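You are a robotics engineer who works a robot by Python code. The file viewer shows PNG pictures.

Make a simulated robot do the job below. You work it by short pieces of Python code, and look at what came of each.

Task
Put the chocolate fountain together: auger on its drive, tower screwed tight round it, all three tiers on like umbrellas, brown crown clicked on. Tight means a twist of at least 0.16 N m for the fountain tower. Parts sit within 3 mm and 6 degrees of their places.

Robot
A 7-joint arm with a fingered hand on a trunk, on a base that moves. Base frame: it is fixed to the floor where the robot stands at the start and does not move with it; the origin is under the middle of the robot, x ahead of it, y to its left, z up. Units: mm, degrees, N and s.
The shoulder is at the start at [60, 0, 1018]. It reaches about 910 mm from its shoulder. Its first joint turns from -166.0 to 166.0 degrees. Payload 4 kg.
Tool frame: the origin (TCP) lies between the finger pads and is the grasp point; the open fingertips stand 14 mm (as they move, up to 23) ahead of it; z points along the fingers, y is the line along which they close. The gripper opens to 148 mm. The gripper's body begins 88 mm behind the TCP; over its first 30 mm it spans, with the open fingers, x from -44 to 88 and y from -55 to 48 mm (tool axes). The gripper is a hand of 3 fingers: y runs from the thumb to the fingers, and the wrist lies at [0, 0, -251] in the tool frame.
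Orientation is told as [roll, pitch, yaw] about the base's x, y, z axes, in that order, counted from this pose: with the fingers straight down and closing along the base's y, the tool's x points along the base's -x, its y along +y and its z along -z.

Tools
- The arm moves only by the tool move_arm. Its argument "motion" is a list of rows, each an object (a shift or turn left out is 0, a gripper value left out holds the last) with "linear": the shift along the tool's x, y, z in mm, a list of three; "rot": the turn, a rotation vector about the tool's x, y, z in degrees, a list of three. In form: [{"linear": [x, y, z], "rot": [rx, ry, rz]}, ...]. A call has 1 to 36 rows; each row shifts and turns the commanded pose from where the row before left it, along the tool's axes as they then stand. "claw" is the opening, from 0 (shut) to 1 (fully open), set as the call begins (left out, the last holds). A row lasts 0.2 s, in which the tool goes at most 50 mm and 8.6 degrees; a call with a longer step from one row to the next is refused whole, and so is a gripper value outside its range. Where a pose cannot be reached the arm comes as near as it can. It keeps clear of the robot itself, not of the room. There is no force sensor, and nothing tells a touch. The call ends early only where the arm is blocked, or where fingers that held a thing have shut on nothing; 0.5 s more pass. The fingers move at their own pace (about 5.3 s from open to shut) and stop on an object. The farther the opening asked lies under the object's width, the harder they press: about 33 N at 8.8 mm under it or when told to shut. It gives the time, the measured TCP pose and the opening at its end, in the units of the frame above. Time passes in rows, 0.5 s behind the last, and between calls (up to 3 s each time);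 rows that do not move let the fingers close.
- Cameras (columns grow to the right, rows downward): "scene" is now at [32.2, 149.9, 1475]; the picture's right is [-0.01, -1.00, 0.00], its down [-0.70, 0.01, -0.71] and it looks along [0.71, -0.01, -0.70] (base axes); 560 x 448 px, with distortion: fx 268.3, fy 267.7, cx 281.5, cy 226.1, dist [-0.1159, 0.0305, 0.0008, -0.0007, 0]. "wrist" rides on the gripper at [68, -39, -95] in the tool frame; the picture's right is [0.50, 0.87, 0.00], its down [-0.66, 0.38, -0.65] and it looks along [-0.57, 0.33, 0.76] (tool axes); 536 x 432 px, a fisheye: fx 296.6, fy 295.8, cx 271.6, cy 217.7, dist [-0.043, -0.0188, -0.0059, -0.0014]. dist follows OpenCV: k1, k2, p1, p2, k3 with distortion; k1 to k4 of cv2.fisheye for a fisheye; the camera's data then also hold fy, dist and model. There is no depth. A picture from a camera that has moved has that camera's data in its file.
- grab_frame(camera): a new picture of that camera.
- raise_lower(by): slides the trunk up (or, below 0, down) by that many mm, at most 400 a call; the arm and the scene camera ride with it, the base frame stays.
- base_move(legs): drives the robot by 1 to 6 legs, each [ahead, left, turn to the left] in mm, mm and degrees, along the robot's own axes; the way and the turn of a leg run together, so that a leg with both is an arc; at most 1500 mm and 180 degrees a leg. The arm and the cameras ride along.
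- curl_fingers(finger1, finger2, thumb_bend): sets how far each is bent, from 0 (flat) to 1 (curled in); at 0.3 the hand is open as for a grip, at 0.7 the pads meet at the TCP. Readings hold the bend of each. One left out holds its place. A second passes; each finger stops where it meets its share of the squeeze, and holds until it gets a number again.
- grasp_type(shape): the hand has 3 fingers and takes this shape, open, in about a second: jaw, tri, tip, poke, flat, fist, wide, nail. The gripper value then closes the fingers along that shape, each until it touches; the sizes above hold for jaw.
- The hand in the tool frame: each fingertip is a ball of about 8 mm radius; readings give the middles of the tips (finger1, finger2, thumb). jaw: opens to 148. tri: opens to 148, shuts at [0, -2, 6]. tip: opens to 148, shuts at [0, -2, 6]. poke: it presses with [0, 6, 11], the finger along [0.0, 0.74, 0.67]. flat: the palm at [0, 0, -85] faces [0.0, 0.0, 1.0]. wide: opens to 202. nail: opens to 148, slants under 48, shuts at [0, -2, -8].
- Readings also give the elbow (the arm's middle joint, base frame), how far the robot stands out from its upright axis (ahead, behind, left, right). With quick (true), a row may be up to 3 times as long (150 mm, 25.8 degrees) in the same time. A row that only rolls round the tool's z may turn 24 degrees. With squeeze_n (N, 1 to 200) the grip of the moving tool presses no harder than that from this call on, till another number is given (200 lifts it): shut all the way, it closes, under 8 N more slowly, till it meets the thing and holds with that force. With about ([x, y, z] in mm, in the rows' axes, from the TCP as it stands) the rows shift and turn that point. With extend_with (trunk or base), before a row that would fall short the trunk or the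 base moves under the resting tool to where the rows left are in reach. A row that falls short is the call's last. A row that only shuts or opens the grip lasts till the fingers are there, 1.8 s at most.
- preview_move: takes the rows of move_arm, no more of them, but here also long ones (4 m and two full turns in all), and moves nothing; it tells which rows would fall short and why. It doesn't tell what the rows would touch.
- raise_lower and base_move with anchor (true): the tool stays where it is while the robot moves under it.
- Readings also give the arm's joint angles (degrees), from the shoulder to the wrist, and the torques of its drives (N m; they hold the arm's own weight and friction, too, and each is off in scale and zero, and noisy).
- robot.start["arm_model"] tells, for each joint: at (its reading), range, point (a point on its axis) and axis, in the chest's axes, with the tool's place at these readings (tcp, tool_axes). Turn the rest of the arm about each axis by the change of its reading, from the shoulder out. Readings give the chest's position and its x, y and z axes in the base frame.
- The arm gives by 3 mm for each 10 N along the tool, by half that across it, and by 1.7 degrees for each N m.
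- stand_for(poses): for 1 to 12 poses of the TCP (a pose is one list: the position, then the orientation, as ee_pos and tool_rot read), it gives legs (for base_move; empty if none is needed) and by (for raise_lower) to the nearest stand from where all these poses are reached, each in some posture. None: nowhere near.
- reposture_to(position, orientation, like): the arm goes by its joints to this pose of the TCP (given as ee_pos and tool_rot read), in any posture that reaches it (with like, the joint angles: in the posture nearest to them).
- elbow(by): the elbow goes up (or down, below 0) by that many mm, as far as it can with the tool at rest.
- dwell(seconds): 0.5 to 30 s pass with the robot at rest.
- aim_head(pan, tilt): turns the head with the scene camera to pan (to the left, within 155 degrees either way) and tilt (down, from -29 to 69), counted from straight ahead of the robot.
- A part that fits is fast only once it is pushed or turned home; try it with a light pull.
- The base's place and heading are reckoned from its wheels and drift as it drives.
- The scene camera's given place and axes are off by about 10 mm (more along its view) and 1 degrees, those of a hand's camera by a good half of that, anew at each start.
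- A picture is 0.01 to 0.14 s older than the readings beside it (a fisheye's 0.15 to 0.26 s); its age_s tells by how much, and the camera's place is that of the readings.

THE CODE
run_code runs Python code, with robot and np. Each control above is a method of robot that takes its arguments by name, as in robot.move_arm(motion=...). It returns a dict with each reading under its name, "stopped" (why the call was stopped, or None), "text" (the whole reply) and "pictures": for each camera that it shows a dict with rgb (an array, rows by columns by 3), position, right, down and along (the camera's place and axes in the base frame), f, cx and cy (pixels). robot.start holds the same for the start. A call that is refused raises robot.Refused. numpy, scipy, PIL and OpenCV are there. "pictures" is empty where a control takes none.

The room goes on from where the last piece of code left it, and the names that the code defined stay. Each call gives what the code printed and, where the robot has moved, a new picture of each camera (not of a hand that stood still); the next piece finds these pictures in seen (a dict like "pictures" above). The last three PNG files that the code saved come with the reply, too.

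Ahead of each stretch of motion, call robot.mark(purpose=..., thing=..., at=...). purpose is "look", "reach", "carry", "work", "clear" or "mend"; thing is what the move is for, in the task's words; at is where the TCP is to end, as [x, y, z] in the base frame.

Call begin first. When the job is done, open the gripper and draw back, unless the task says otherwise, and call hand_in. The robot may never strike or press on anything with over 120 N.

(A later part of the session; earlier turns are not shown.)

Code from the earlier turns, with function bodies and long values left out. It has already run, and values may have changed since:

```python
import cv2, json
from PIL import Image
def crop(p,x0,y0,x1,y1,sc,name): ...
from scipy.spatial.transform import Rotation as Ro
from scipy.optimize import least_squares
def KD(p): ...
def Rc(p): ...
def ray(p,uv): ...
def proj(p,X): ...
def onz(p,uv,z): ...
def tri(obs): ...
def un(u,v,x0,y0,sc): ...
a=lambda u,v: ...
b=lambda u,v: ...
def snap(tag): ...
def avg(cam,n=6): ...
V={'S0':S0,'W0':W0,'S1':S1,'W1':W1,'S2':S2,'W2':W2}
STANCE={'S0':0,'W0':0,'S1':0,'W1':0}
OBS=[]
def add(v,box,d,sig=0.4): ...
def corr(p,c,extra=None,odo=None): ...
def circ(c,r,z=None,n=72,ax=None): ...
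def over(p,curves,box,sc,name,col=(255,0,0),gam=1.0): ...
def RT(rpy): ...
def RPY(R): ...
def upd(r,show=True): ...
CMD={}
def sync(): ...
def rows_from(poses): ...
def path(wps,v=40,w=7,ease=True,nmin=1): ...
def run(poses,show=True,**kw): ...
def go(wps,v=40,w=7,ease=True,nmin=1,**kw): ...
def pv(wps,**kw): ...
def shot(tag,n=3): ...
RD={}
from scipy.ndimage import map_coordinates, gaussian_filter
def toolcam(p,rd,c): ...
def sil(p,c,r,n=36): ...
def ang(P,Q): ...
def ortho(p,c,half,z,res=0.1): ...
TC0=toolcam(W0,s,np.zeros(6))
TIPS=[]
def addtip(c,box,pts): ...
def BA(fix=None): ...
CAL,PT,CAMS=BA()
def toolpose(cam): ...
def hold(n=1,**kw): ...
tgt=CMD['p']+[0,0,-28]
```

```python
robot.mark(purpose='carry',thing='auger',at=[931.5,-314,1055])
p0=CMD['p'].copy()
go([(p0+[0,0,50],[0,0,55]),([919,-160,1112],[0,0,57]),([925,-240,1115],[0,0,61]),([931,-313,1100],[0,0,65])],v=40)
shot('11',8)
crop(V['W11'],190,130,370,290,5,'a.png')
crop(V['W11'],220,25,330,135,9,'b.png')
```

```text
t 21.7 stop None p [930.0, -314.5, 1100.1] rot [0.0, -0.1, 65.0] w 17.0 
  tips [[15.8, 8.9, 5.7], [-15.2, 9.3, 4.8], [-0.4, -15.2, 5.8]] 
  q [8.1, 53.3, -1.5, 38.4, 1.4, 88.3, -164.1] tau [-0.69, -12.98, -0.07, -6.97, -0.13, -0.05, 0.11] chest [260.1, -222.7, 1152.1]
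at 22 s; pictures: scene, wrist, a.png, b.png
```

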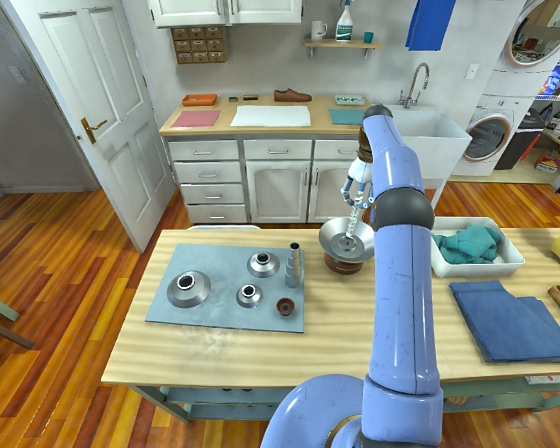

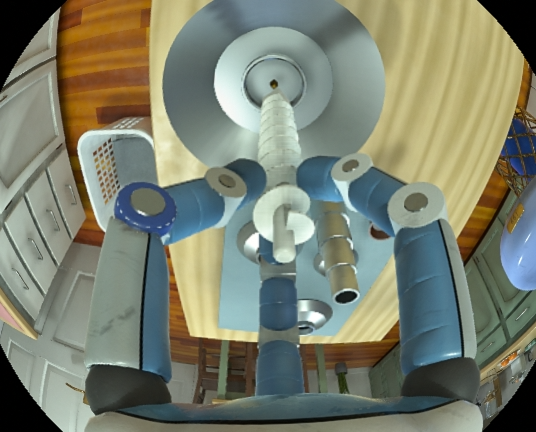

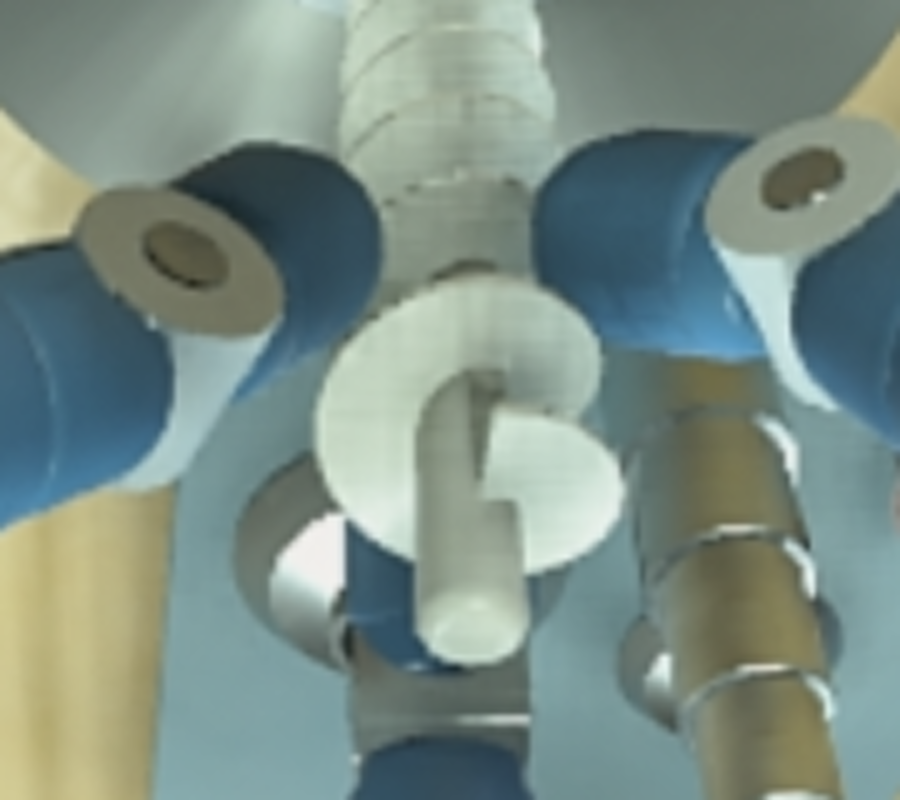

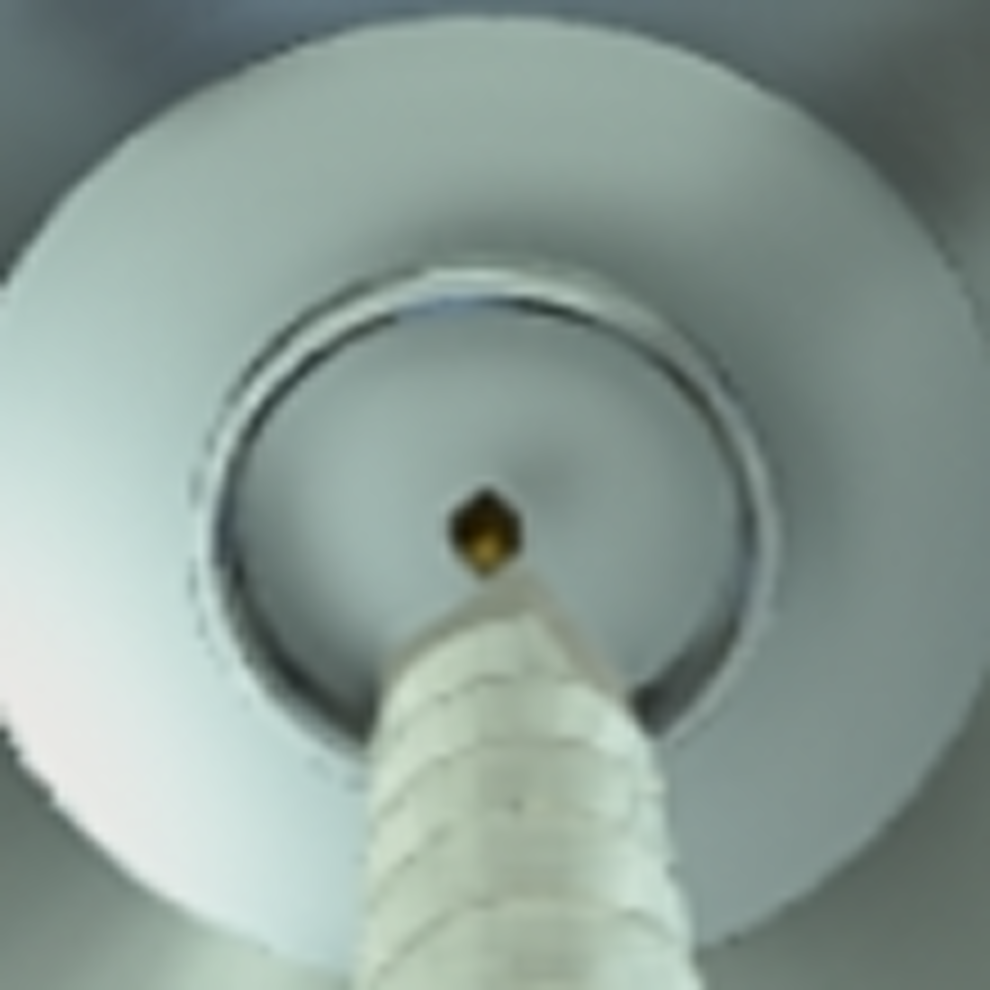

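```python
def edges(cam,c,r,a0=0,a1=360,n=90,win=3.0,thr=4,ax=None,sign=0):
    t=np.radians(np.linspace(a0,a1,n,endpoint=False)); D=np.c_[np.cos(t),np.sin(t),0*t]; T=np.c_[-np.sin(t),np.cos(t),0*t]
    if ax is not None:
        M=Ro.align_vectors([ax],[[0,0,1]])[0].as_matrix(); D=D@M.T;T=T@M.T
    P=np.array(c)+r*D; u=proj(cam,P); tu=proj(cam,P+.1*T)-u; tu/=np.linalg.norm(tu,axis=1)[:,None]; nu=np.c_[tu[:,1],-tu[:,0]]
    nu*=np.sign(((proj(cam,P+.1*D)-u)*nu).sum(1))[:,None]
    im=cam['rgb'].astype(float); H,Wd=im.shape[:2]; ss=np.arange(-win-.5,win+.51,.1); out=[]
    for q,nn,tt in zip(u,nu,tu):
        if not(4<q[0]<Wd-5 and 4<q[1]<H-5): continue
        pr=np.mean([[map_coordinates(im[...,k],[q[1]+ss*nn[1]+j*tt[1],q[0]+ss*nn[0]+j*tt[0]],order=1) for k in range(3)] for j in(-1,0,1)],0)
        dg=pr[:,10:]-pr[:,:-10]
        g=np.linalg.norm(dg,axis=0) if sign==0 else np.maximum(0,sign*dg.sum(0)/1.73)
        g=gaussian_filter(g,2); i=g.argmax()
        if g[i]>thr and 2<i<len(g)-3: out.append(q+ss[i+5]*nn)
    return np.array(out)
add('W11',(220,25,9),dict(ring=(488,537),pin=(487,548)))
crop(V['W11'],205,215,405,345,5,'a.png')
crop(V['S11'],310,170,390,280,9,'b.png')
CAMS['W11']=corr(V['W11'],CAL['W'])
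def fitcirc(views,c,r,iters=3,wins=(5,3,2),**kw):
    x=np.r_[c,r]
    for w_ in wins:
        E={v:edges(CAMS[v],x[:3],x[3],win=w_,**kw) for v in views}
        f=lambda x:np.concatenate([np.linalg.norm(onz(CAMS[v],E[v],x[2])[:,:2]-x[:2],axis=1)-x[3] for v in views if len(E[v])])
        sol=least_squares(f,x,loss='cauchy',f_scale=.5); x=sol.x
    return x,np.median(np.abs(sol.fun)),E
for nm,z,r in [('rim',940,103),('floor',898,60),('ring',912,30)]:
    x,e,E=fitcirc(['W4','W5','W11'],[931.7,-313.8,z],r); print(nm,x,e)
over(CAMS['W11'],[circ([931.7,-313.8,z],r) for z,r in[(940,103),(898,60),(912,30)]],(150,0,400,180),4,'c.png')
```

```text
rim [ 930.76 -314.89  936.85  104.58] 0.49249605380987305
floor [ 931.37 -315.02  901.05   60.54] 0.40866265946879565
ring [ 931.35 -314.86  914.64   29.32] 0.47785230137606405
at 22 s; pictures: a.png, b.png, c.png
```

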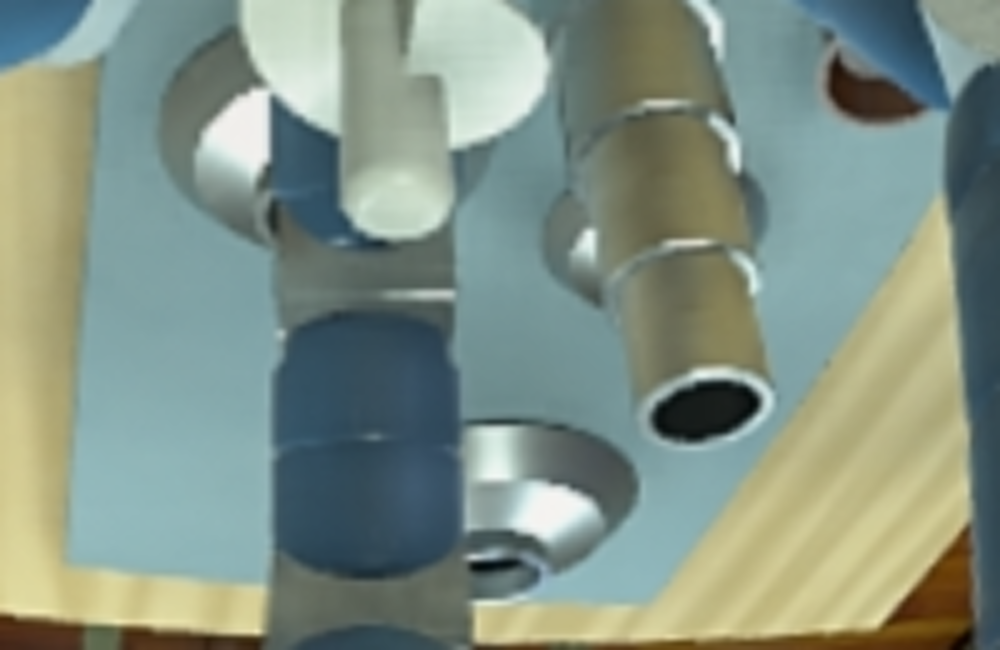

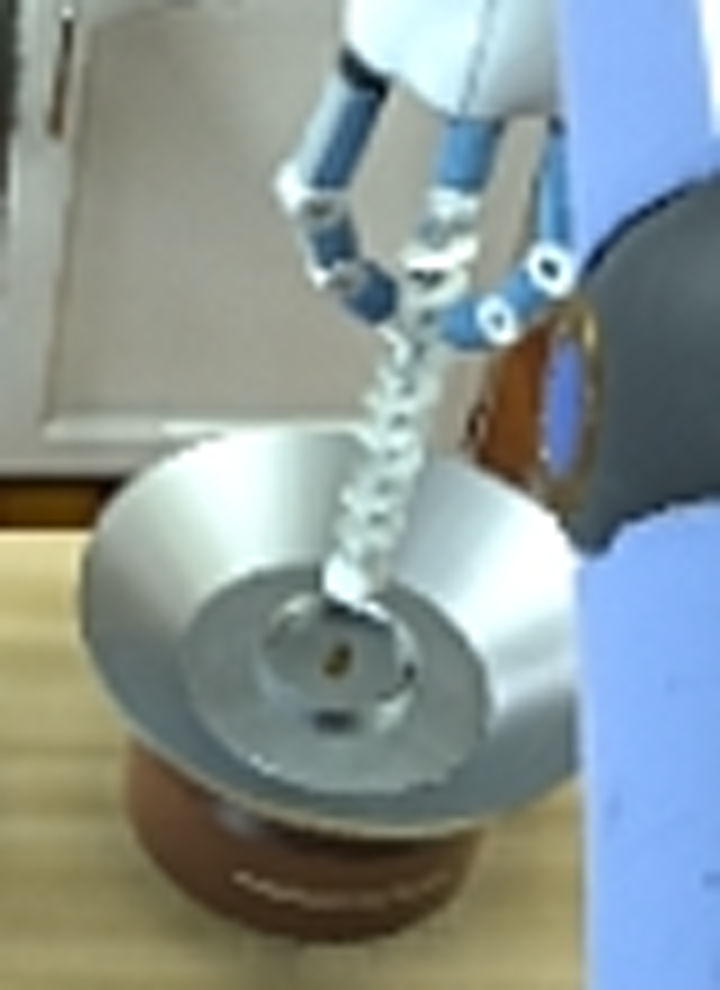

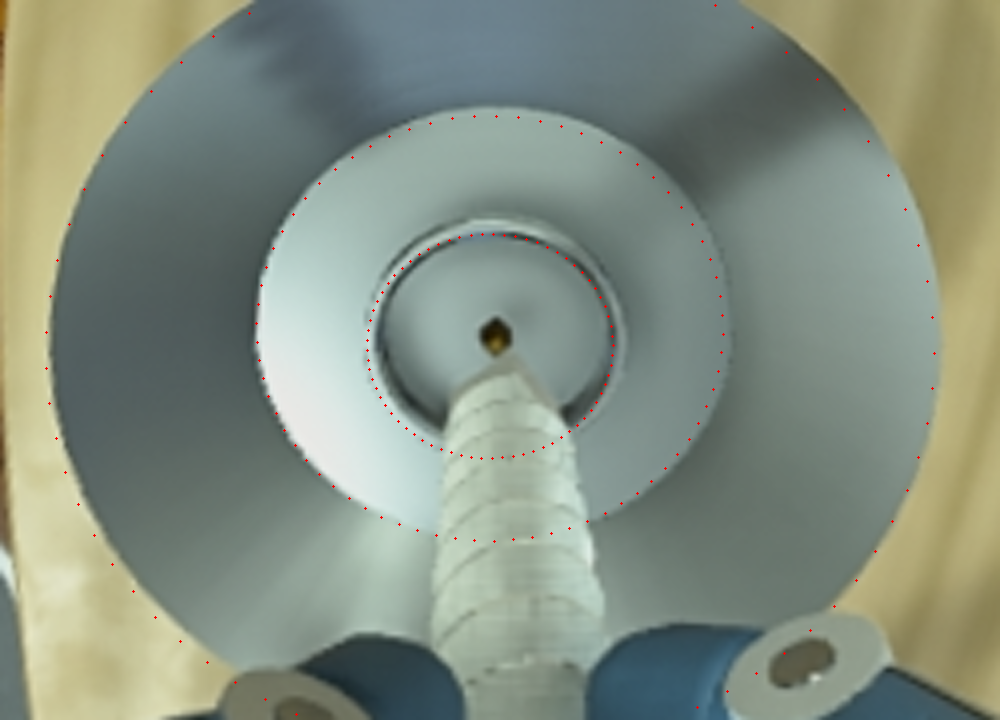

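```python
add('W11',(205,215,5),dict(tower=(706,408),mFL=(68,566),mNL=(651,606)))
add('W9',(190,130,5),dict(auger=(447,578)))
add('W7',(190,150,6),dict(auger=(530,313)))
for v in('W7','W9','S11'): CAMS[v]=corr(V[v],CAL[v[0]])
# circles: name -> (anchor point, z0, r0, views, edge kwargs)
CIR={'floor':['ring',901,60.5,['W2','W3','W4','W5','W11'],{}],
     'rim':['ring',937,104.5,['W2','W3','W4','W5','W11','S2','S3','S11'],{}],
     'twin':['tower',1012,12.5,['W4','W7','W9','W11'],dict(sign=1)],
     'bigsk':['big',825,73,['W3','W6','W7','W9','S3','S11'],{}]}
LINES=[('mFR','mNR'),('mFR','mFL'),('mNR','mNL'),('mFL','mNL')]
def ledges(cam,A,B,n=40,win=2.5,thr=12):
    t=np.linspace(.02,.98,n)[:,None];P=A+t*(B-A);u=proj(cam,P);tu=proj(cam,P+(B-A)*1e-3)-u;tu/=np.linalg.norm(tu,axis=1)[:,None];nu=np.c_[tu[:,1],-tu[:,0]]
    cen=(PT['mFR']+PT['mNL'])/2; nu*=np.sign(((u-proj(cam,P+(cen-P)*.01))*nu).sum(1))[:,None]
    im=cam['rgb'].astype(float);H,Wd=im.shape[:2];ss=np.arange(-win-.5,win+.51,.1);out=[]
    for q,nn in zip(u,nu):
        if not(8<q[0]<Wd-9 and 8<q[1]<H-9): continue
        ci=im[int(q[1]-5*nn[1]),int(q[0]-5*nn[0])];co=im[int(q[1]+6*nn[1]),int(q[0]+6*nn[0])]
        if not(ci[2]>ci[0]+10 and co[0]>co[2]+15): continue
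        pr=map_coordinates(im.mean(2),[q[1]+ss*nn[1],q[0]+ss*nn[0]],order=1);dg=gaussian_filter(pr[10:]-pr[:-10],2)
        g=-dg if (-dg).max()>18 else dg; i=g.argmax()
        if g[i]>thr and 2<i<len(g)-3: out.append(q+ss[i+5]*nn)
    return np.array(out)
CE={};LE={}
def getedges(win):
    for k,(an,z,r,vs,kw) in CIR.items():
        for v in vs:
            e=edges(CAMS[v],[*PT[an][:2],z],r,n=48,win=win,**kw)
            if len(e)>5: CE[k,v]=e
    for v in('W4','W5','W6','W7','W9','W11'):
        for L in LINES:
            e=ledges(CAMS[v],PT[L[0]],PT[L[1]],n=20,win=win)
            if len(e)>1: LE[L,v]=e
def BA(show=True):
    names=sorted({o[1] for o in OBS}); vs=sorted({o[0] for o in OBS}|{k[1] for k in CE}|{k[1] for k in LE}); cn=list(CIR)
    X0=np.array([PT[n] for n in names]); nv=16+6*len(vs); nx=nv+3*len(names)
    G={v:([names.index(o[1]) for o in OBS if o[0]==v],np.array([o[2] for o in OBS if o[0]==v]),np.array([o[3] for o in OBS if o[0]==v])) for v in vs}
    def unpack(x):
        c={'S':x[:6],'W':x[6:12]};odo=x[12:15];e=x[16:nv].reshape(-1,6);X=x[nv:nx].reshape(-1,3)
        cams={v:corr(V[v],c[v[0]],e[i],odo if v in STANCE else None) for i,v in enumerate(vs)}
        return c,odo,e,X,cams,x[nx:].reshape(-1,2)
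    loc=lambda v,uv: ray(dict(V[v],right=[1,0,0],down=[0,1,0],along=[0,0,1]),uv)
    CL={k:loc(k[1],e) for k,e in CE.items()};LL={k:loc(k[1],e) for k,e in LE.items()}
    def f(x):
        c,odo,e,X,cams,ZR=unpack(x)
        r=[((proj(cams[v],X[G[v][0]])-G[v][1])/G[v][2][:,None]).ravel() for v in vs if G[v][0]]
        r+=[c['S']/[6,6,10,.6,.6,.6],c['W']/[3.5,3.5,5,.4,.4,.4],odo/[4,4,.3],(e/[.7,.7,.7,.12,.12,.12]).ravel(),[x[15]/1.]]
        zs=np.array([X[names.index(k)][2] for k in('mNR','mNL','mFL','mFR')]); r.append((zs-zs.mean())/.2)
        r.append((X[names.index('pin')]-X[names.index('ring')])[:2]/.05)
        for (k,v),d in CL.items():
            d=d@Rc(cams[v]);o=cams[v]['position'];z,rr=ZR[cn.index(k)];t=(z-o[2])/d[:,2]
            r.append((np.linalg.norm(o[:2]+d[:,:2]*t[:,None]-X[names.index(CIR[k][0])][:2],axis=1)-rr)/t*290/.7)
        for (L,v),d in LL.items():
            o=cams[v]['position'];n=np.cross(X[names.index(L[0])]-o,X[names.index(L[1])]-o);r.append(d@Rc(cams[v])@n/np.linalg.norm(n)*290/.7)
        q=corr(TC0,c['W'])
        for cc,uv in TIPS: r.append((np.linalg.norm(np.cross(ray(q,uv),cc-q['position']),axis=1)-8.5-x[15])/.7)
        return np.concatenate(r)
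    x0=np.r_[CAL['S'],CAL['W'],np.zeros(nv-12),X0.ravel(),np.array([CIR[k][1:3] for k in cn]).ravel()]
    sol=least_squares(f,x0,loss='soft_l1',f_scale=1,max_nfev=40)
    c,odo,e,X,cams,ZR=unpack(sol.x)
    for k,zr in zip(cn,ZR): CIR[k][1:3]=list(zr)
    if show:
        print('cost',sol.cost,len(sol.fun),c,odo,'tip r',8.5+sol.x[15],dict(zip(cn,ZR)))
        print(dict(zip(names,X))); print({v:e[i] for i,v in enumerate(vs) if v[0]=='W'})
    return c,dict(zip(names,X)),cams
getedges(4);CAL,PT,CAMS=BA(False);getedges(2);CAL,PT,CAMS=BA()
TC=corr(TC0,CAL['W']);print(TC['position'])
for t in('6','7','9','11'):
    p,R=toolpose(CAMS['W'+t]); print(t,p,RPY(R),RD[t]['ee_pos'],RD[t]['tool_rot'])
print(CMD['p'],'pin in tool',R.T@(PT['pin']-p))
```

```text
cost 420.58982010717136 1525 {'S': array([-1.39, -8.86, 17.29,  0.28,  0.45,  0.51]), 'W': array([-3.58,  4.69,  1.06,  0.43,  0.3 ,  0.07])} [-1.35  1.43 -0.01] tip r 8.567748732462846 {'floor': array([899.  ,  60.73]), 'rim': array([933.48, 105.64]), 'twin': array([1012.25,   12.89]), 'bigsk': array([828.73,  74.91])}
{'auger': array([ 916.4 , -115.66, 1004.72]), 'big': array([807.88, 233.12, 867.64]), 'crown': array([725.08, -91.11, 855.43]), 'crownh': array([724.77, -90.55, 840.96]), 'mFL': array([1018.2 ,  326.55,  825.25]), 'mFR': array([ 975.97, -169.34,  825.09]), 'mNL': array([692.12, 352.48, 825.26]), 'mNR': array([ 650.06, -142.04,  825.26]), 'mid': array([908.37, -16.71, 865.32]), 'pin': array([ 930.78, -315.03,  913.91]), 'ring': array([ 930.78, -315.02,  910.33]), 'small': array([777.95,  25.4 , 859.89]), 'tFL': array([1106.23,  417.39,  817.18]), 'tower': array([ 830.42, -119.32, 1011.35])}
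{'W0': array([ 0.03, -0.21,  0.07, -0.1 , -0.08, -0.09]), 'W1': array([ 0.16, -0.3 ,  0.21, -0.03, -0.07, -0.09]), 'W11': array([ 0.55,  0.69, -0.19,  0.05, -0.03, -0.04]), 'W2': array([-0.05,  4.09,  0.39,  0.04,  0.34,  0.12]), 'W3': array([-0.23, -0.16,  1.3 ,  0.08,  0.12,  0.03]), 'W4': array([-0.15,  0.2 , -0.71, -0.03,  0.23, -0.11]), 'W5': array([-1.18,  0.31, -0.18,  0.03, -0.07,  0.23]), 'W6': array([ 0.05, -0.92, -2.32, -0.01, -0.13,  0.01]), 'W7': array([ 0.14, -0.61, -0.29,  0.02,  0.25, -0.02]), 'W9': array([ 0.14, -0.02,  0.9 , -0.08, -0.04,  0.02])}
[ 63.   -40.47 -97.66]
6 [ 912.3  -118.17 1032.25] [-0.   -0.23 55.01] [912.8, -117.2, 1034.8] [0.1, -0.1, 54.8]
7 [ 916.05 -114.4  1004.74] [ 0.19 -0.07 54.94] [916.3, -114.5, 1007.6] [0.1, -0.1, 54.8]
9 [ 915.91 -114.13  978.36] [-0.02 -0.06 54.96] [917.2, -114.8, 978.7] [0.2, 0.0, 54.8]
11 [ 930.29 -314.27 1100.17] [-0.03 -0.16 65.12] [930.0, -314.5, 1100.1] [0.0, -0.1, 65.0]
[ 931. -313. 1100.] pin in tool [  1.    -0.66 186.25]
at 22 s; pictures: none, as the robot has not moved
```

```python
V['W11b']=avg('wrist',16); c11=dict(CAMS['W11'],rgb=V['W11b']['rgb'])
def orth2(p,c,half,z,sq=None,res=.06):
    im=ortho(p,c,half,z,res).astype(float); lo,hi=np.percentile(im,1),np.percentile(im,99); im=np.clip((im-lo)/(hi-lo)*255,0,255).astype(np.uint8).copy()
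    if sq:
        cc,hs,an=sq; t=np.radians(an+45+90*np.arange(5)); Q=np.array(cc[:2])+hs*2**.5*np.c_[np.cos(t),np.sin(t)]
        for i in range(4):
            for l in np.linspace(0,1,9):
                P=Q[i]*(1-l)+Q[i+1]*l; cv2.circle(im,(int((c[1]-P[1]+half)/res),int((c[0]-P[0]+half)/res)),1,(255,0,0),-1)
    return im
zf=1100.17-153.2
top=onz(c11,un(471,622,190,130,5),zf+179.5); print('top',top)
Image.fromarray(np.vstack([np.hstack([orth2(CAMS['W9'],PT['auger'],16,825.2,(PT['auger'],7.8,40)),orth2(c11,PT['pin'],16,zf,(PT['pin']+[-1.7,1.5,0],7.8,37))]),
 np.hstack([orth2(CAMS['W5'],PT['pin'],16,899,(PT['pin'],3,47)),orth2(c11,PT['pin'],16,899,(PT['pin'],3,47))])])).save('a.png')
Image.fromarray(np.hstack([orth2(CAMS['W5'],PT['auger'],16,825.2,(PT['auger'],7.8,40)),orth2(CAMS['W4'],PT['auger'],16,825.2,(PT['auger'],7.8,40))])).save('b.png')
```

```text
top [ 928.8  -311.58 1126.47]
at 22 s; pictures: a.png, b.png
```

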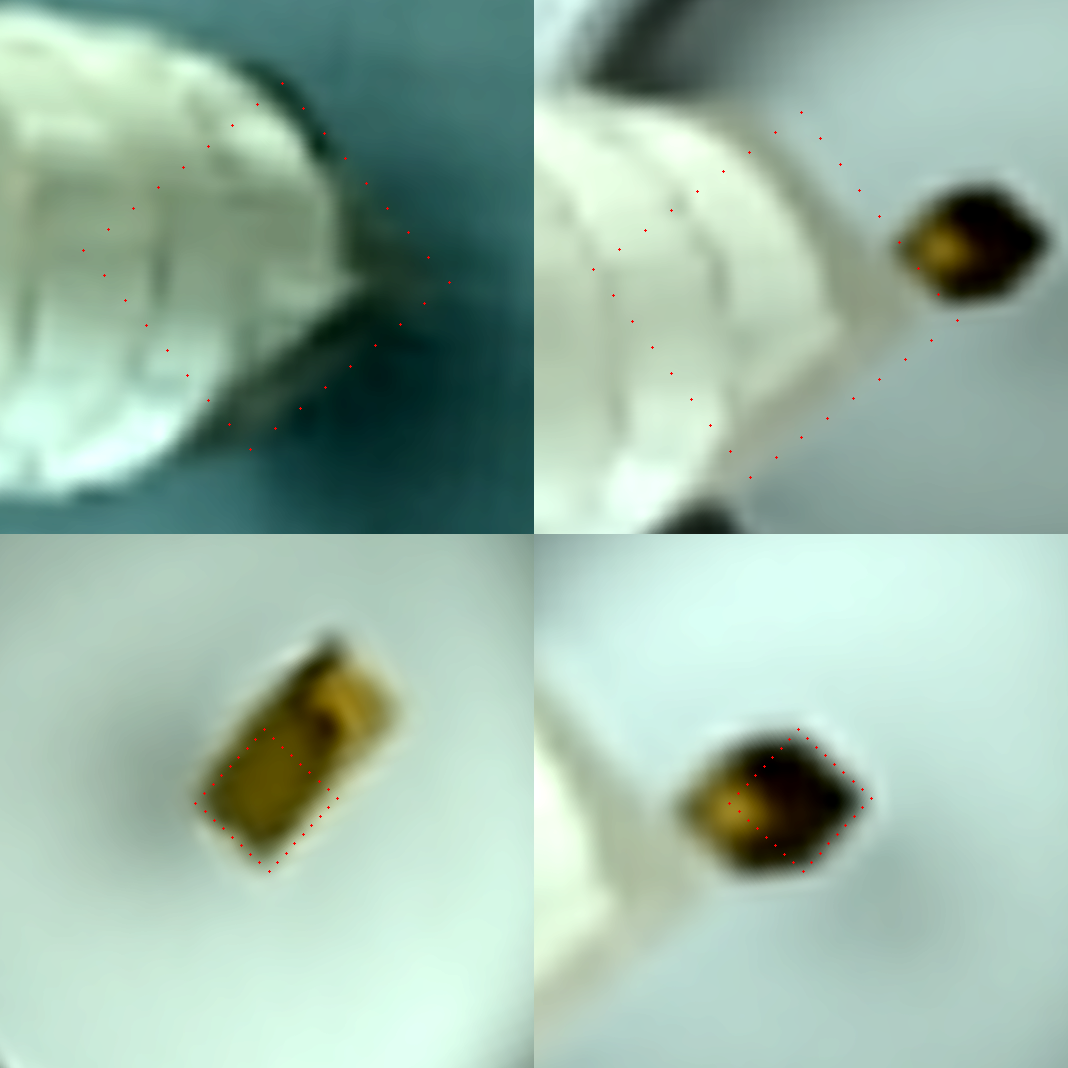

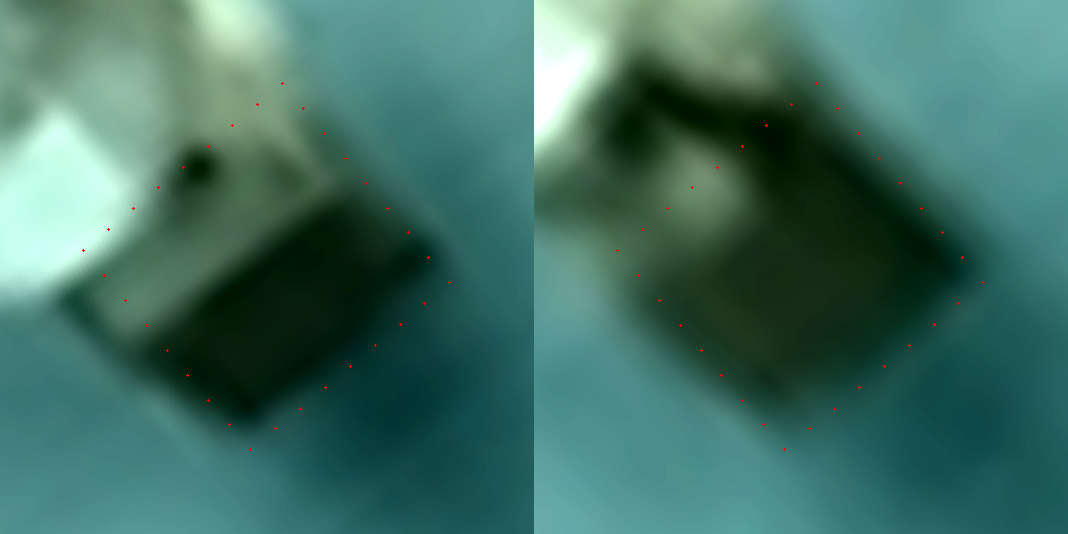

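```python
wp=[(CMD['p']+[1.9,-2.75,-28.5],[0,0,73])]
t=robot.preview_move(motion=rows_from(path(wp,v=15)))['text'];print(t)
if t.startswith('every'):
    go(wp,v=15)
    shot('12',12)
    def relcam(tag,keys=('floor','rim')):
        c0=corr(V['W'+tag],CAL['W']); x=np.zeros(6)
        for w_ in(5,2.5,1.5):
            c=corr(V['W'+tag],CAL['W'],x)
            E={k:edges(c,[*PT['ring'][:2],CIR[k][1]],CIR[k][2],n=120,win=w_) for k in keys}
            def f(x):
                c=corr(V['W'+tag],CAL['W'],x)
                return np.concatenate([(np.linalg.norm(onz(c,E[k],CIR[k][1])[:,:2]-PT['ring'][:2],axis=1)-CIR[k][2])/.7 for k in keys if len(E[k])>1]+[x/[1.5,1.5,.7,.1,.1,.1]])
            x=least_squares(f,x,loss='cauchy').x
        CAMS['W'+tag]=corr(V['W'+tag],CAL['W'],x); p,R=toolpose(CAMS['W'+tag]); print('adj',x,'tool',p,RPY(R),'cmd',CMD['p'],RPY(CMD['R']))
        return CAMS['W'+tag],p,R
    c,p,R=relcam('12'); zf=p[2]-153.2
    Image.fromarray(orth2(c,PT['pin'],16,zf,(PT['pin'],7.6,46),.04)).save('a.png')
    crop(V['S12'],310,170,390,280,9,'b.png')
```

```text
every row is in reach
fingertips at the last pose, as now bent (base frame): [[920.0, -328.0, 1066.0], [928.0, -300.0, 1067.0], [947.0, -321.0, 1066.0]]
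t 23.0 stop None p [932.7, -317.3, 1071.0] rot [0.1, -0.1, 73.0] w 17.0 
  tips [[15.8, 8.9, 5.7], [-15.2, 9.3, 4.8], [-0.4, -15.2, 5.8]] 
  q [8.8, 53.9, 0.0, 42.4, 0.2, 83.7, -171.9] tau [-0.42, -13.49, 0.42, -7.47, -0.12, 0.0, 0.02] chest [259.9, -222.8, 1152.1]
adj [ 2.9  -0.65 -1.01  0.01 -0.01 -0.  ] tool [ 933.67 -316.95 1070.34] [-0.03 -0.15 73.16] cmd [ 932.9  -315.75 1071.5 ] [ 0.  0. 73.]
at 23 s; pictures: scene, wrist, a.png, b.png
```

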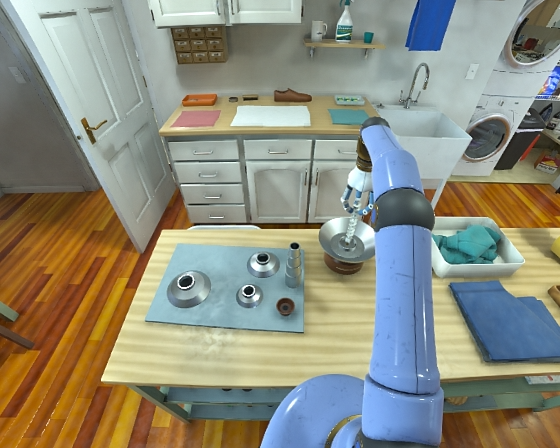

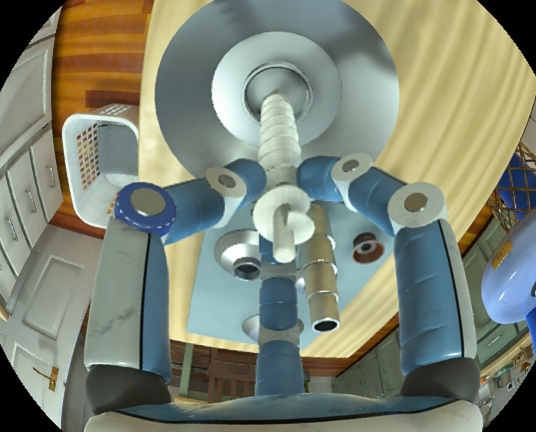

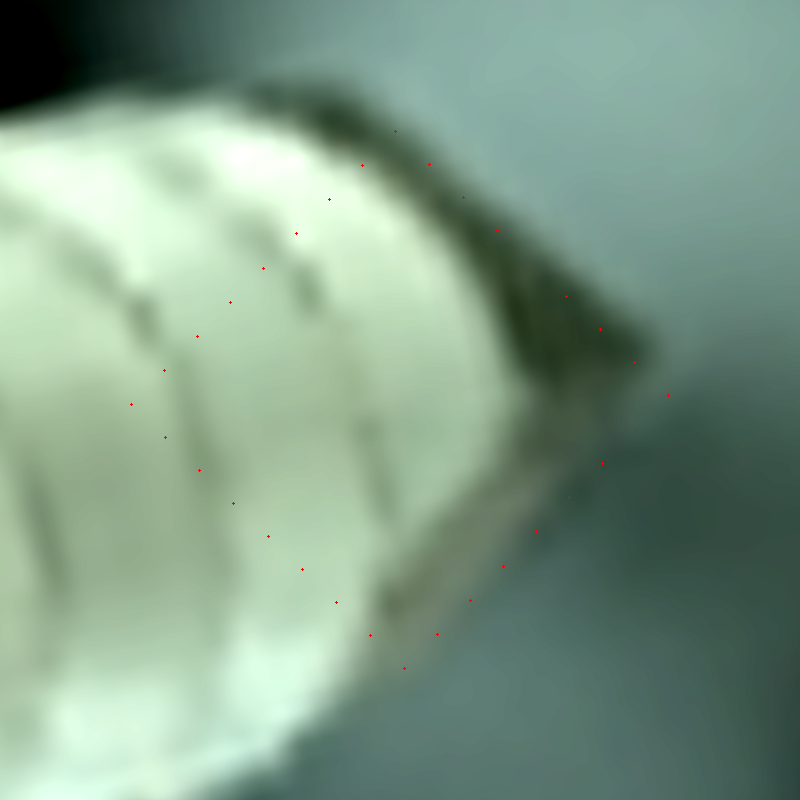

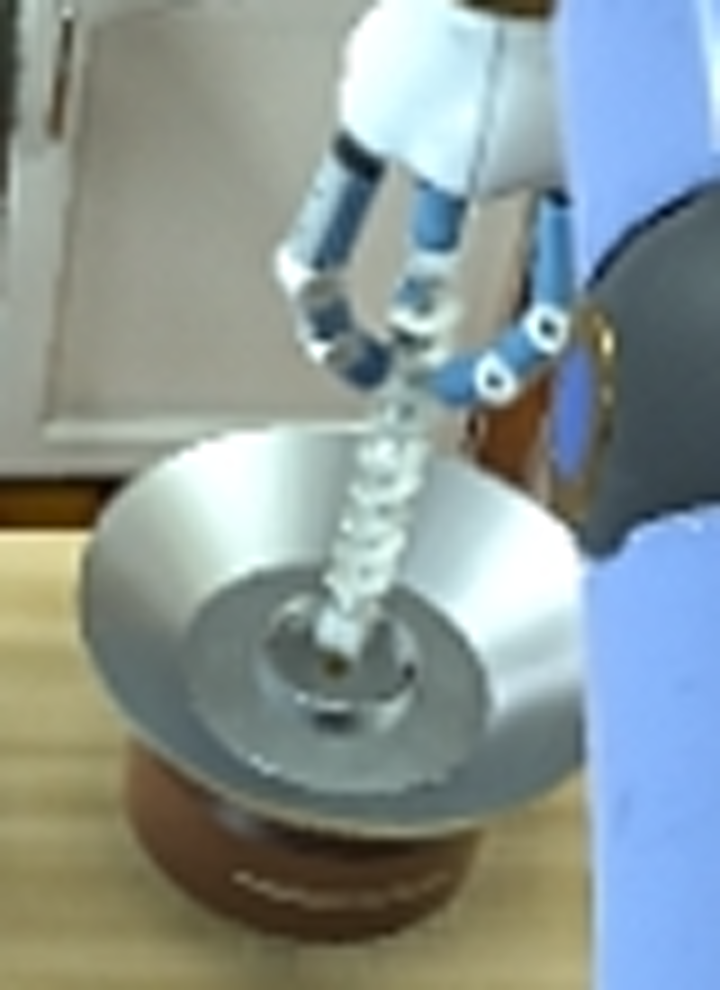

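```python
p0=CMD['p'].copy()
run([(p0+[-1.3,0,-1],RT([0,0,72]))]+[(p0+[-1.3,0,-z],RT([0,0,72])) for z in (3,6,9,12)])
shot('13',8)
c,p,R=relcam('13'); zf=p[2]-153.2
Image.fromarray(orth2(c,PT['pin'],16,zf,(PT['pin'],7.6,46),.04)).save('a.png')
crop(V['W13'],190,130,370,290,5,'b.png')
```

```text
t 24.2 stop None p [932.0, -317.1, 1062.7] rot [0.1, 0.0, 72.0] w 17.0 
  tips [[15.8, 8.9, 5.7], [-15.2, 9.3, 4.8], [-0.4, -15.2, 5.8]] 
  q [8.8, 53.8, -0.1, 44.7, 0.2, 81.5, -171.0] tau [-0.04, -13.5, 0.39, -7.2, -0.05, -0.06, 0.04] chest [260.1, -222.8, 1152.1]
adj [ 1.37 -1.39  1.87 -0.01 -0.01 -0.  ] tool [ 932.5  -317.8  1060.15] [ 0.09 -0.18 72.17] cmd [ 931.6  -315.75 1059.5 ] [ 0.  0. 72.]
at 24 s; pictures: scene, wrist, a.png, b.png
```

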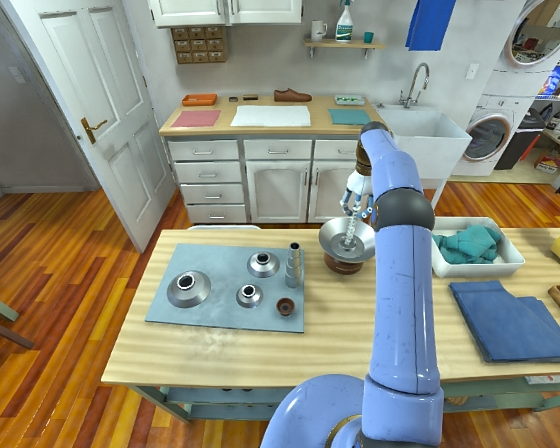

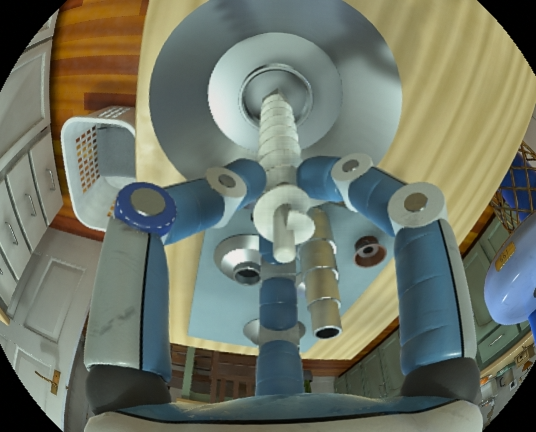

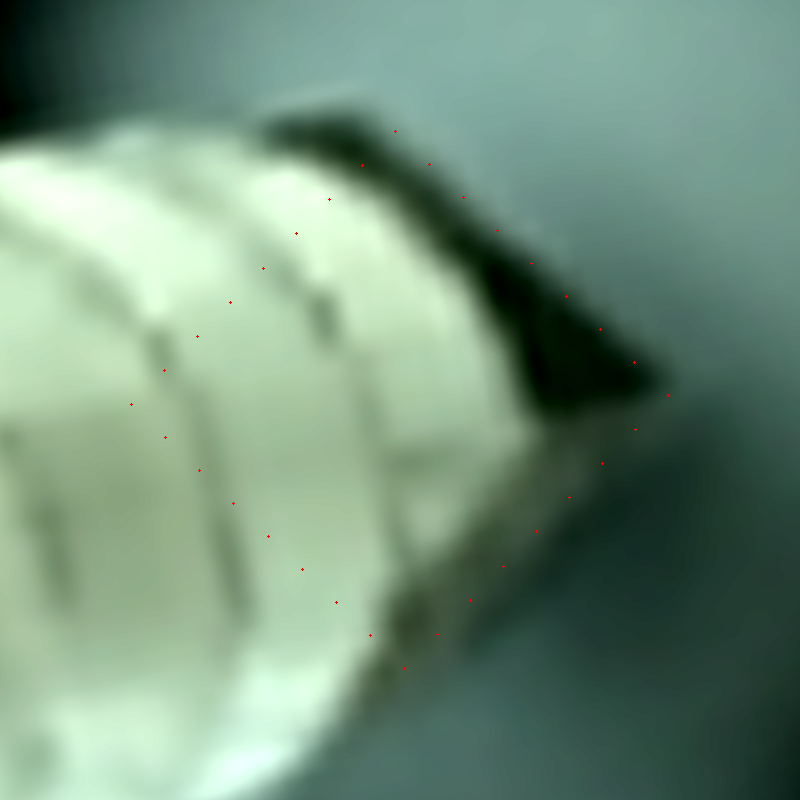

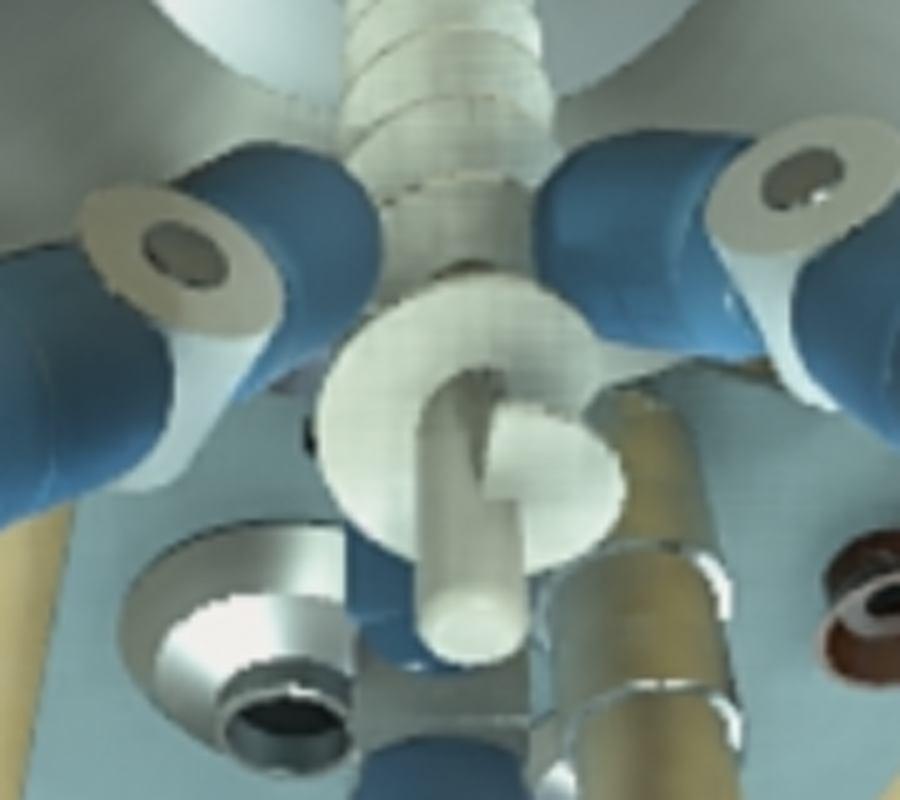

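```python
p0=CMD['p'].copy()
robot.mark(purpose='work',thing='auger',at=[float(x) for x in (p0+[0,0,-10.5]).round(1)])
run([(p0+[0,0,-z],CMD['R']) for z in (3,6,8.5,10.5,10.5)])
shot('14',8)
c,p,R=relcam('14'); zf=p[2]-153.2
Image.fromarray(orth2(c,PT['pin'],16,899,(PT['pin'],7.6,46),.04)).save('a.png')
crop(V['W14'],190,130,370,290,5,'b.png')
```

```text
t 25.7 stop None p [929.9, -316.5, 1050.2] rot [0.0, 0.0, 72.0] w 17.0 
  tips [[15.8, 8.9, 5.7], [-15.2, 9.3, 4.8], [-0.4, -15.2, 5.8]] 
  q [8.8, 53.6, 0.0, 46.8, 0.1, 79.6, -170.9] tau [-0.07, -11.8, 0.36, -6.12, -0.06, 0.08, 0.06] chest [259.9, -222.8, 1152.1]
adj [ 3.1  -0.44 -0.05  0.   -0.   -0.  ] tool [ 931.53 -317.44 1049.43] [-0.03 -0.16 72.22] cmd [ 931.6  -315.75 1049.  ] [ 0.  0. 72.]
at 26 s; pictures: scene, wrist, a.png, b.png
```

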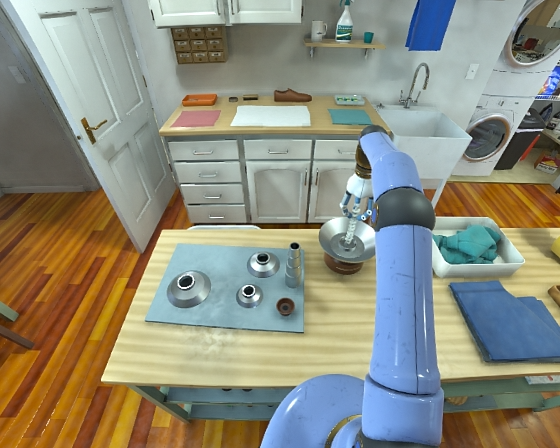

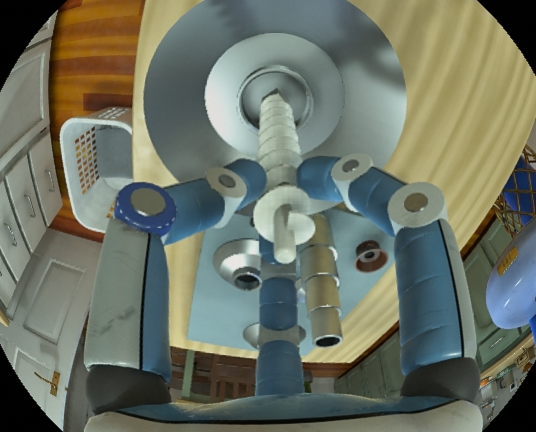

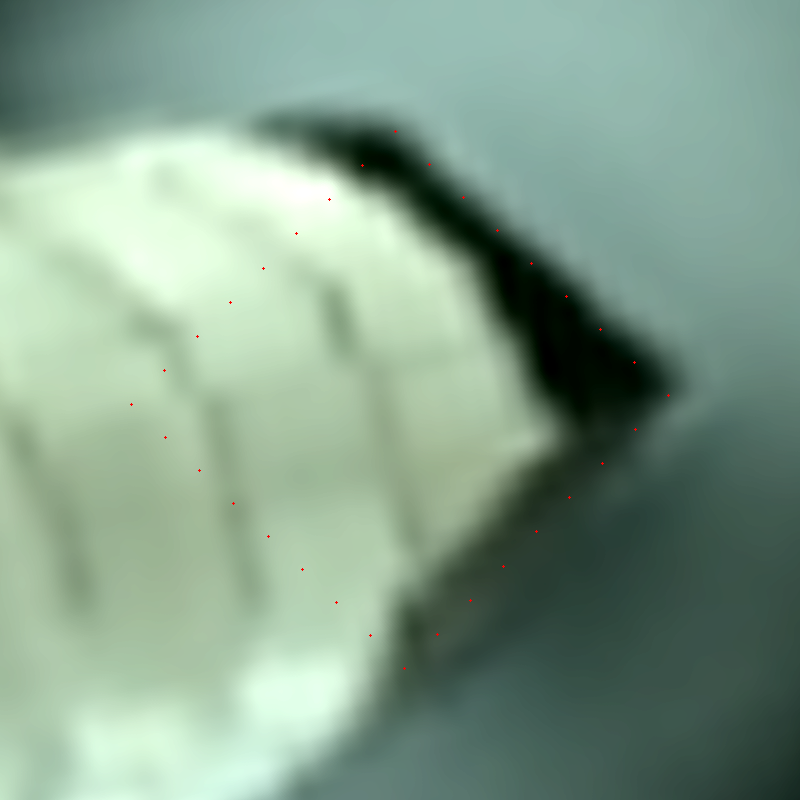

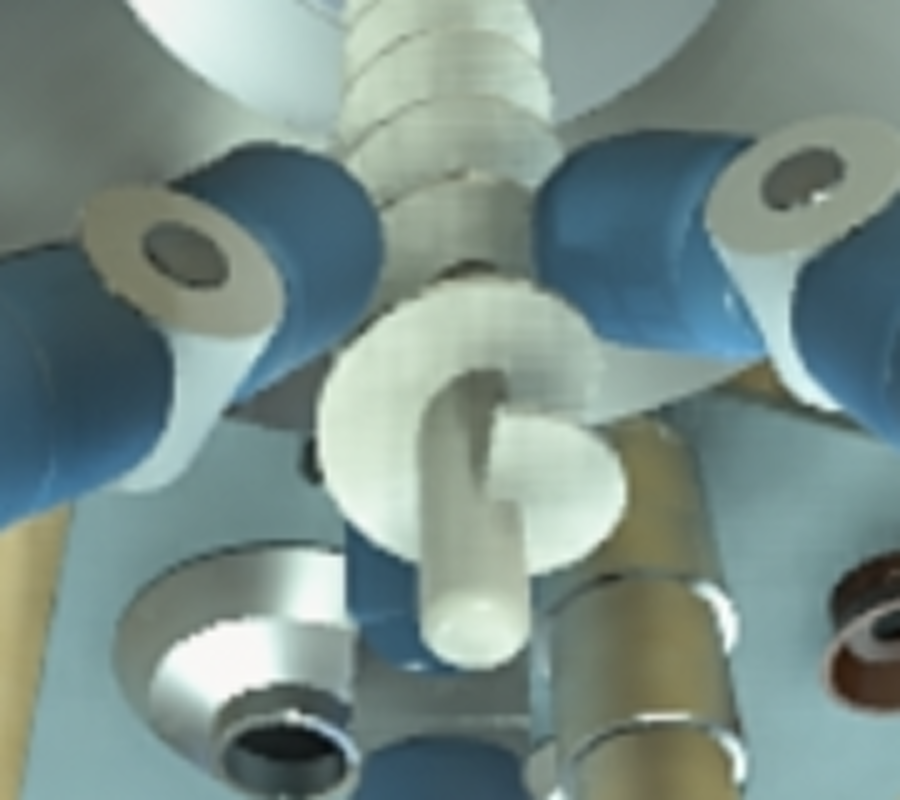

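```python
p0=CMD['p'].copy()
run([(p0+[0,0,-z],CMD['R']) for z in (1.5,3,3)])
shot('15',6)
c,p,R=relcam('15')
crop(V['W15'],190,130,370,290,5,'b.png')
```

```text
t 26.4 stop None p [929.7, -316.3, 1049.7] rot [0.0, -0.1, 72.0] w 17.3 
  tips [[15.8, 8.9, 5.7], [-15.2, 9.3, 4.8], [0.6, -13.6, 4.9]] 
  q [8.8, 53.6, 0.0, 47.0, 0.1, 79.4, -170.9] tau [0.18, -9.72, 0.29, -3.44, -0.08, 0.06, 0.1] chest [260.1, -222.5, 1153.6]
adj [ 3.   -0.63 -0.    0.01 -0.   -0.  ] tool [ 931.31 -317.36 1048.92] [-0.14 -0.19 72.24] cmd [ 931.6  -315.75 1046.  ] [ 0.  0. 72.]
at 26 s; pictures: scene, wrist, b.png
```

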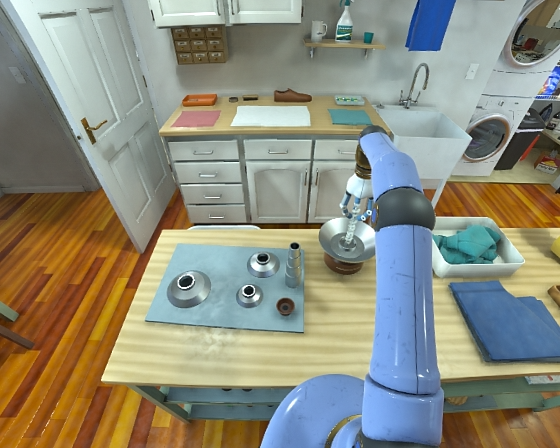

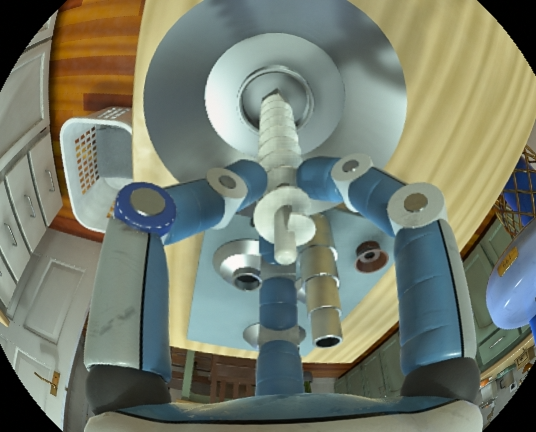

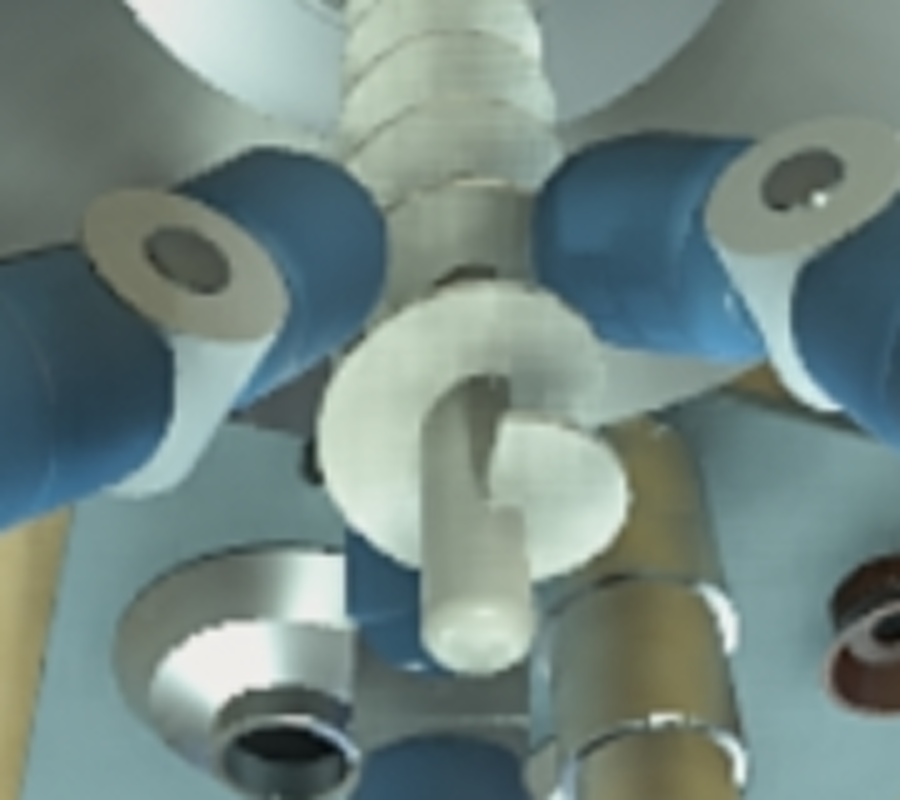

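```python
p0=CMD['p'].copy()
run([(p0+[0,0,z],CMD['R']) for z in (3,5.5,5.5)])
shot('16',6)
c,p,R=relcam('16')
```

```text
t 27.1 stop None p [931.2, -316.5, 1051.0] rot [0.0, -0.1, 72.0] w 17.3 
  tips [[15.8, 8.9, 5.7], [-15.2, 9.3, 4.8], [-0.4, -15.0, 4.9]] 
  q [8.8, 53.9, 0.1, 45.9, 0.0, 80.3, -170.9] tau [-0.15, -13.31, 0.27, -7.64, -0.08, 0.02, 0.07] chest [261.5, -221.6, 1153.7]
adj [ 1.5  -0.08 -1.45 -0.01 -0.02 -0.  ] tool [ 931.86 -317.28 1049.28] [ 0.12 -0.12 72.23] cmd [ 931.6  -315.75 1051.5 ] [ 0.  0. 72.]
at 27 s; pictures: scene, wrist
```

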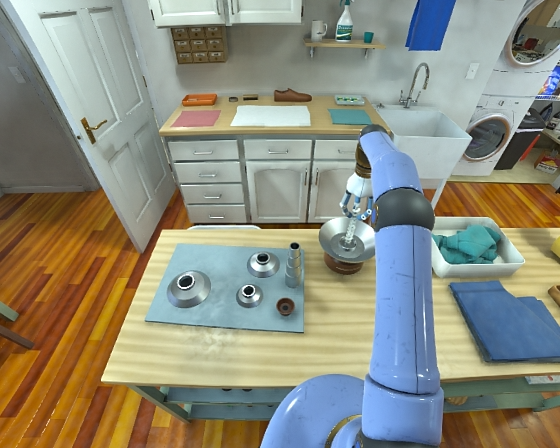

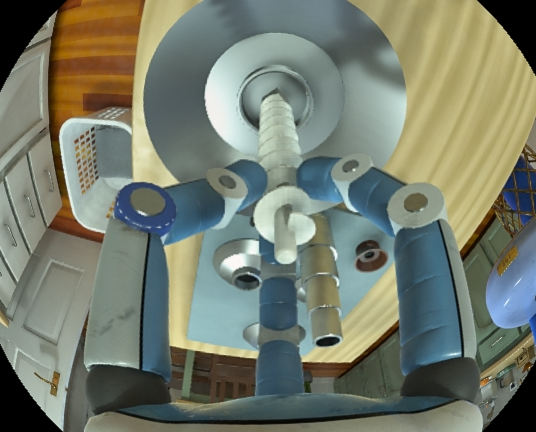

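```python
p0=CMD['p'].copy()
run([(p0+[0,0,z],CMD['R']) for z in (1.5,1.5)])
shot('17',6)
c,p,R=relcam('17')
def flow(t1,t2,box):
    x0,y0,x1,y1=box; A=cv2.cvtColor(V[t1]['rgb'],cv2.COLOR_RGB2GRAY)[y0:y1,x0:x1].astype(np.float32);B=cv2.cvtColor(V[t2]['rgb'],cv2.COLOR_RGB2GRAY)[y0:y1,x0:x1].astype(np.float32)
    return cv2.findTransformECC(A,B,np.eye(2,3,dtype=np.float32),cv2.MOTION_TRANSLATION,(3,100,1e-6),None,3)[1][:,2]
for t in('W14','W15','W16','W17'): print(t,'tower top',flow('W14',t,(308,325,350,352)),'auger top',flow('W14',t,(272,215,312,266)))
```

```text
t 27.6 stop None p [931.3, -316.5, 1053.2] rot [0.0, -0.1, 72.0] w 17.8 
  tips [[15.8, 8.9, 5.7], [-15.2, 9.3, 4.8], [-0.5, -15.2, 5.8]] 
  q [8.8, 53.9, 0.1, 45.7, 0.0, 80.5, -170.9] tau [-0.17, -13.51, 0.23, -7.63, -0.01, 0.0, 0.04] chest [261.4, -221.6, 1153.8]
adj [ 2.01 -0.86 -2.49 -0.01 -0.   -0.  ] tool [ 932.27 -317.33 1050.93] [ 0.02 -0.17 72.22] cmd [ 931.6  -315.75 1053.  ] [ 0.  0. 72.]
W14 tower top [-0. -0.] auger top [-0. -0.]
W15 tower top [0.   0.47] auger top [0.49 1.19]
W16 tower top [ 0.12 -0.18] auger top [0.69 0.55]
W17 tower top [ 0.81 -1.52] auger top [ 0.35 -0.02]
at 28 s; pictures: scene, wrist
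```

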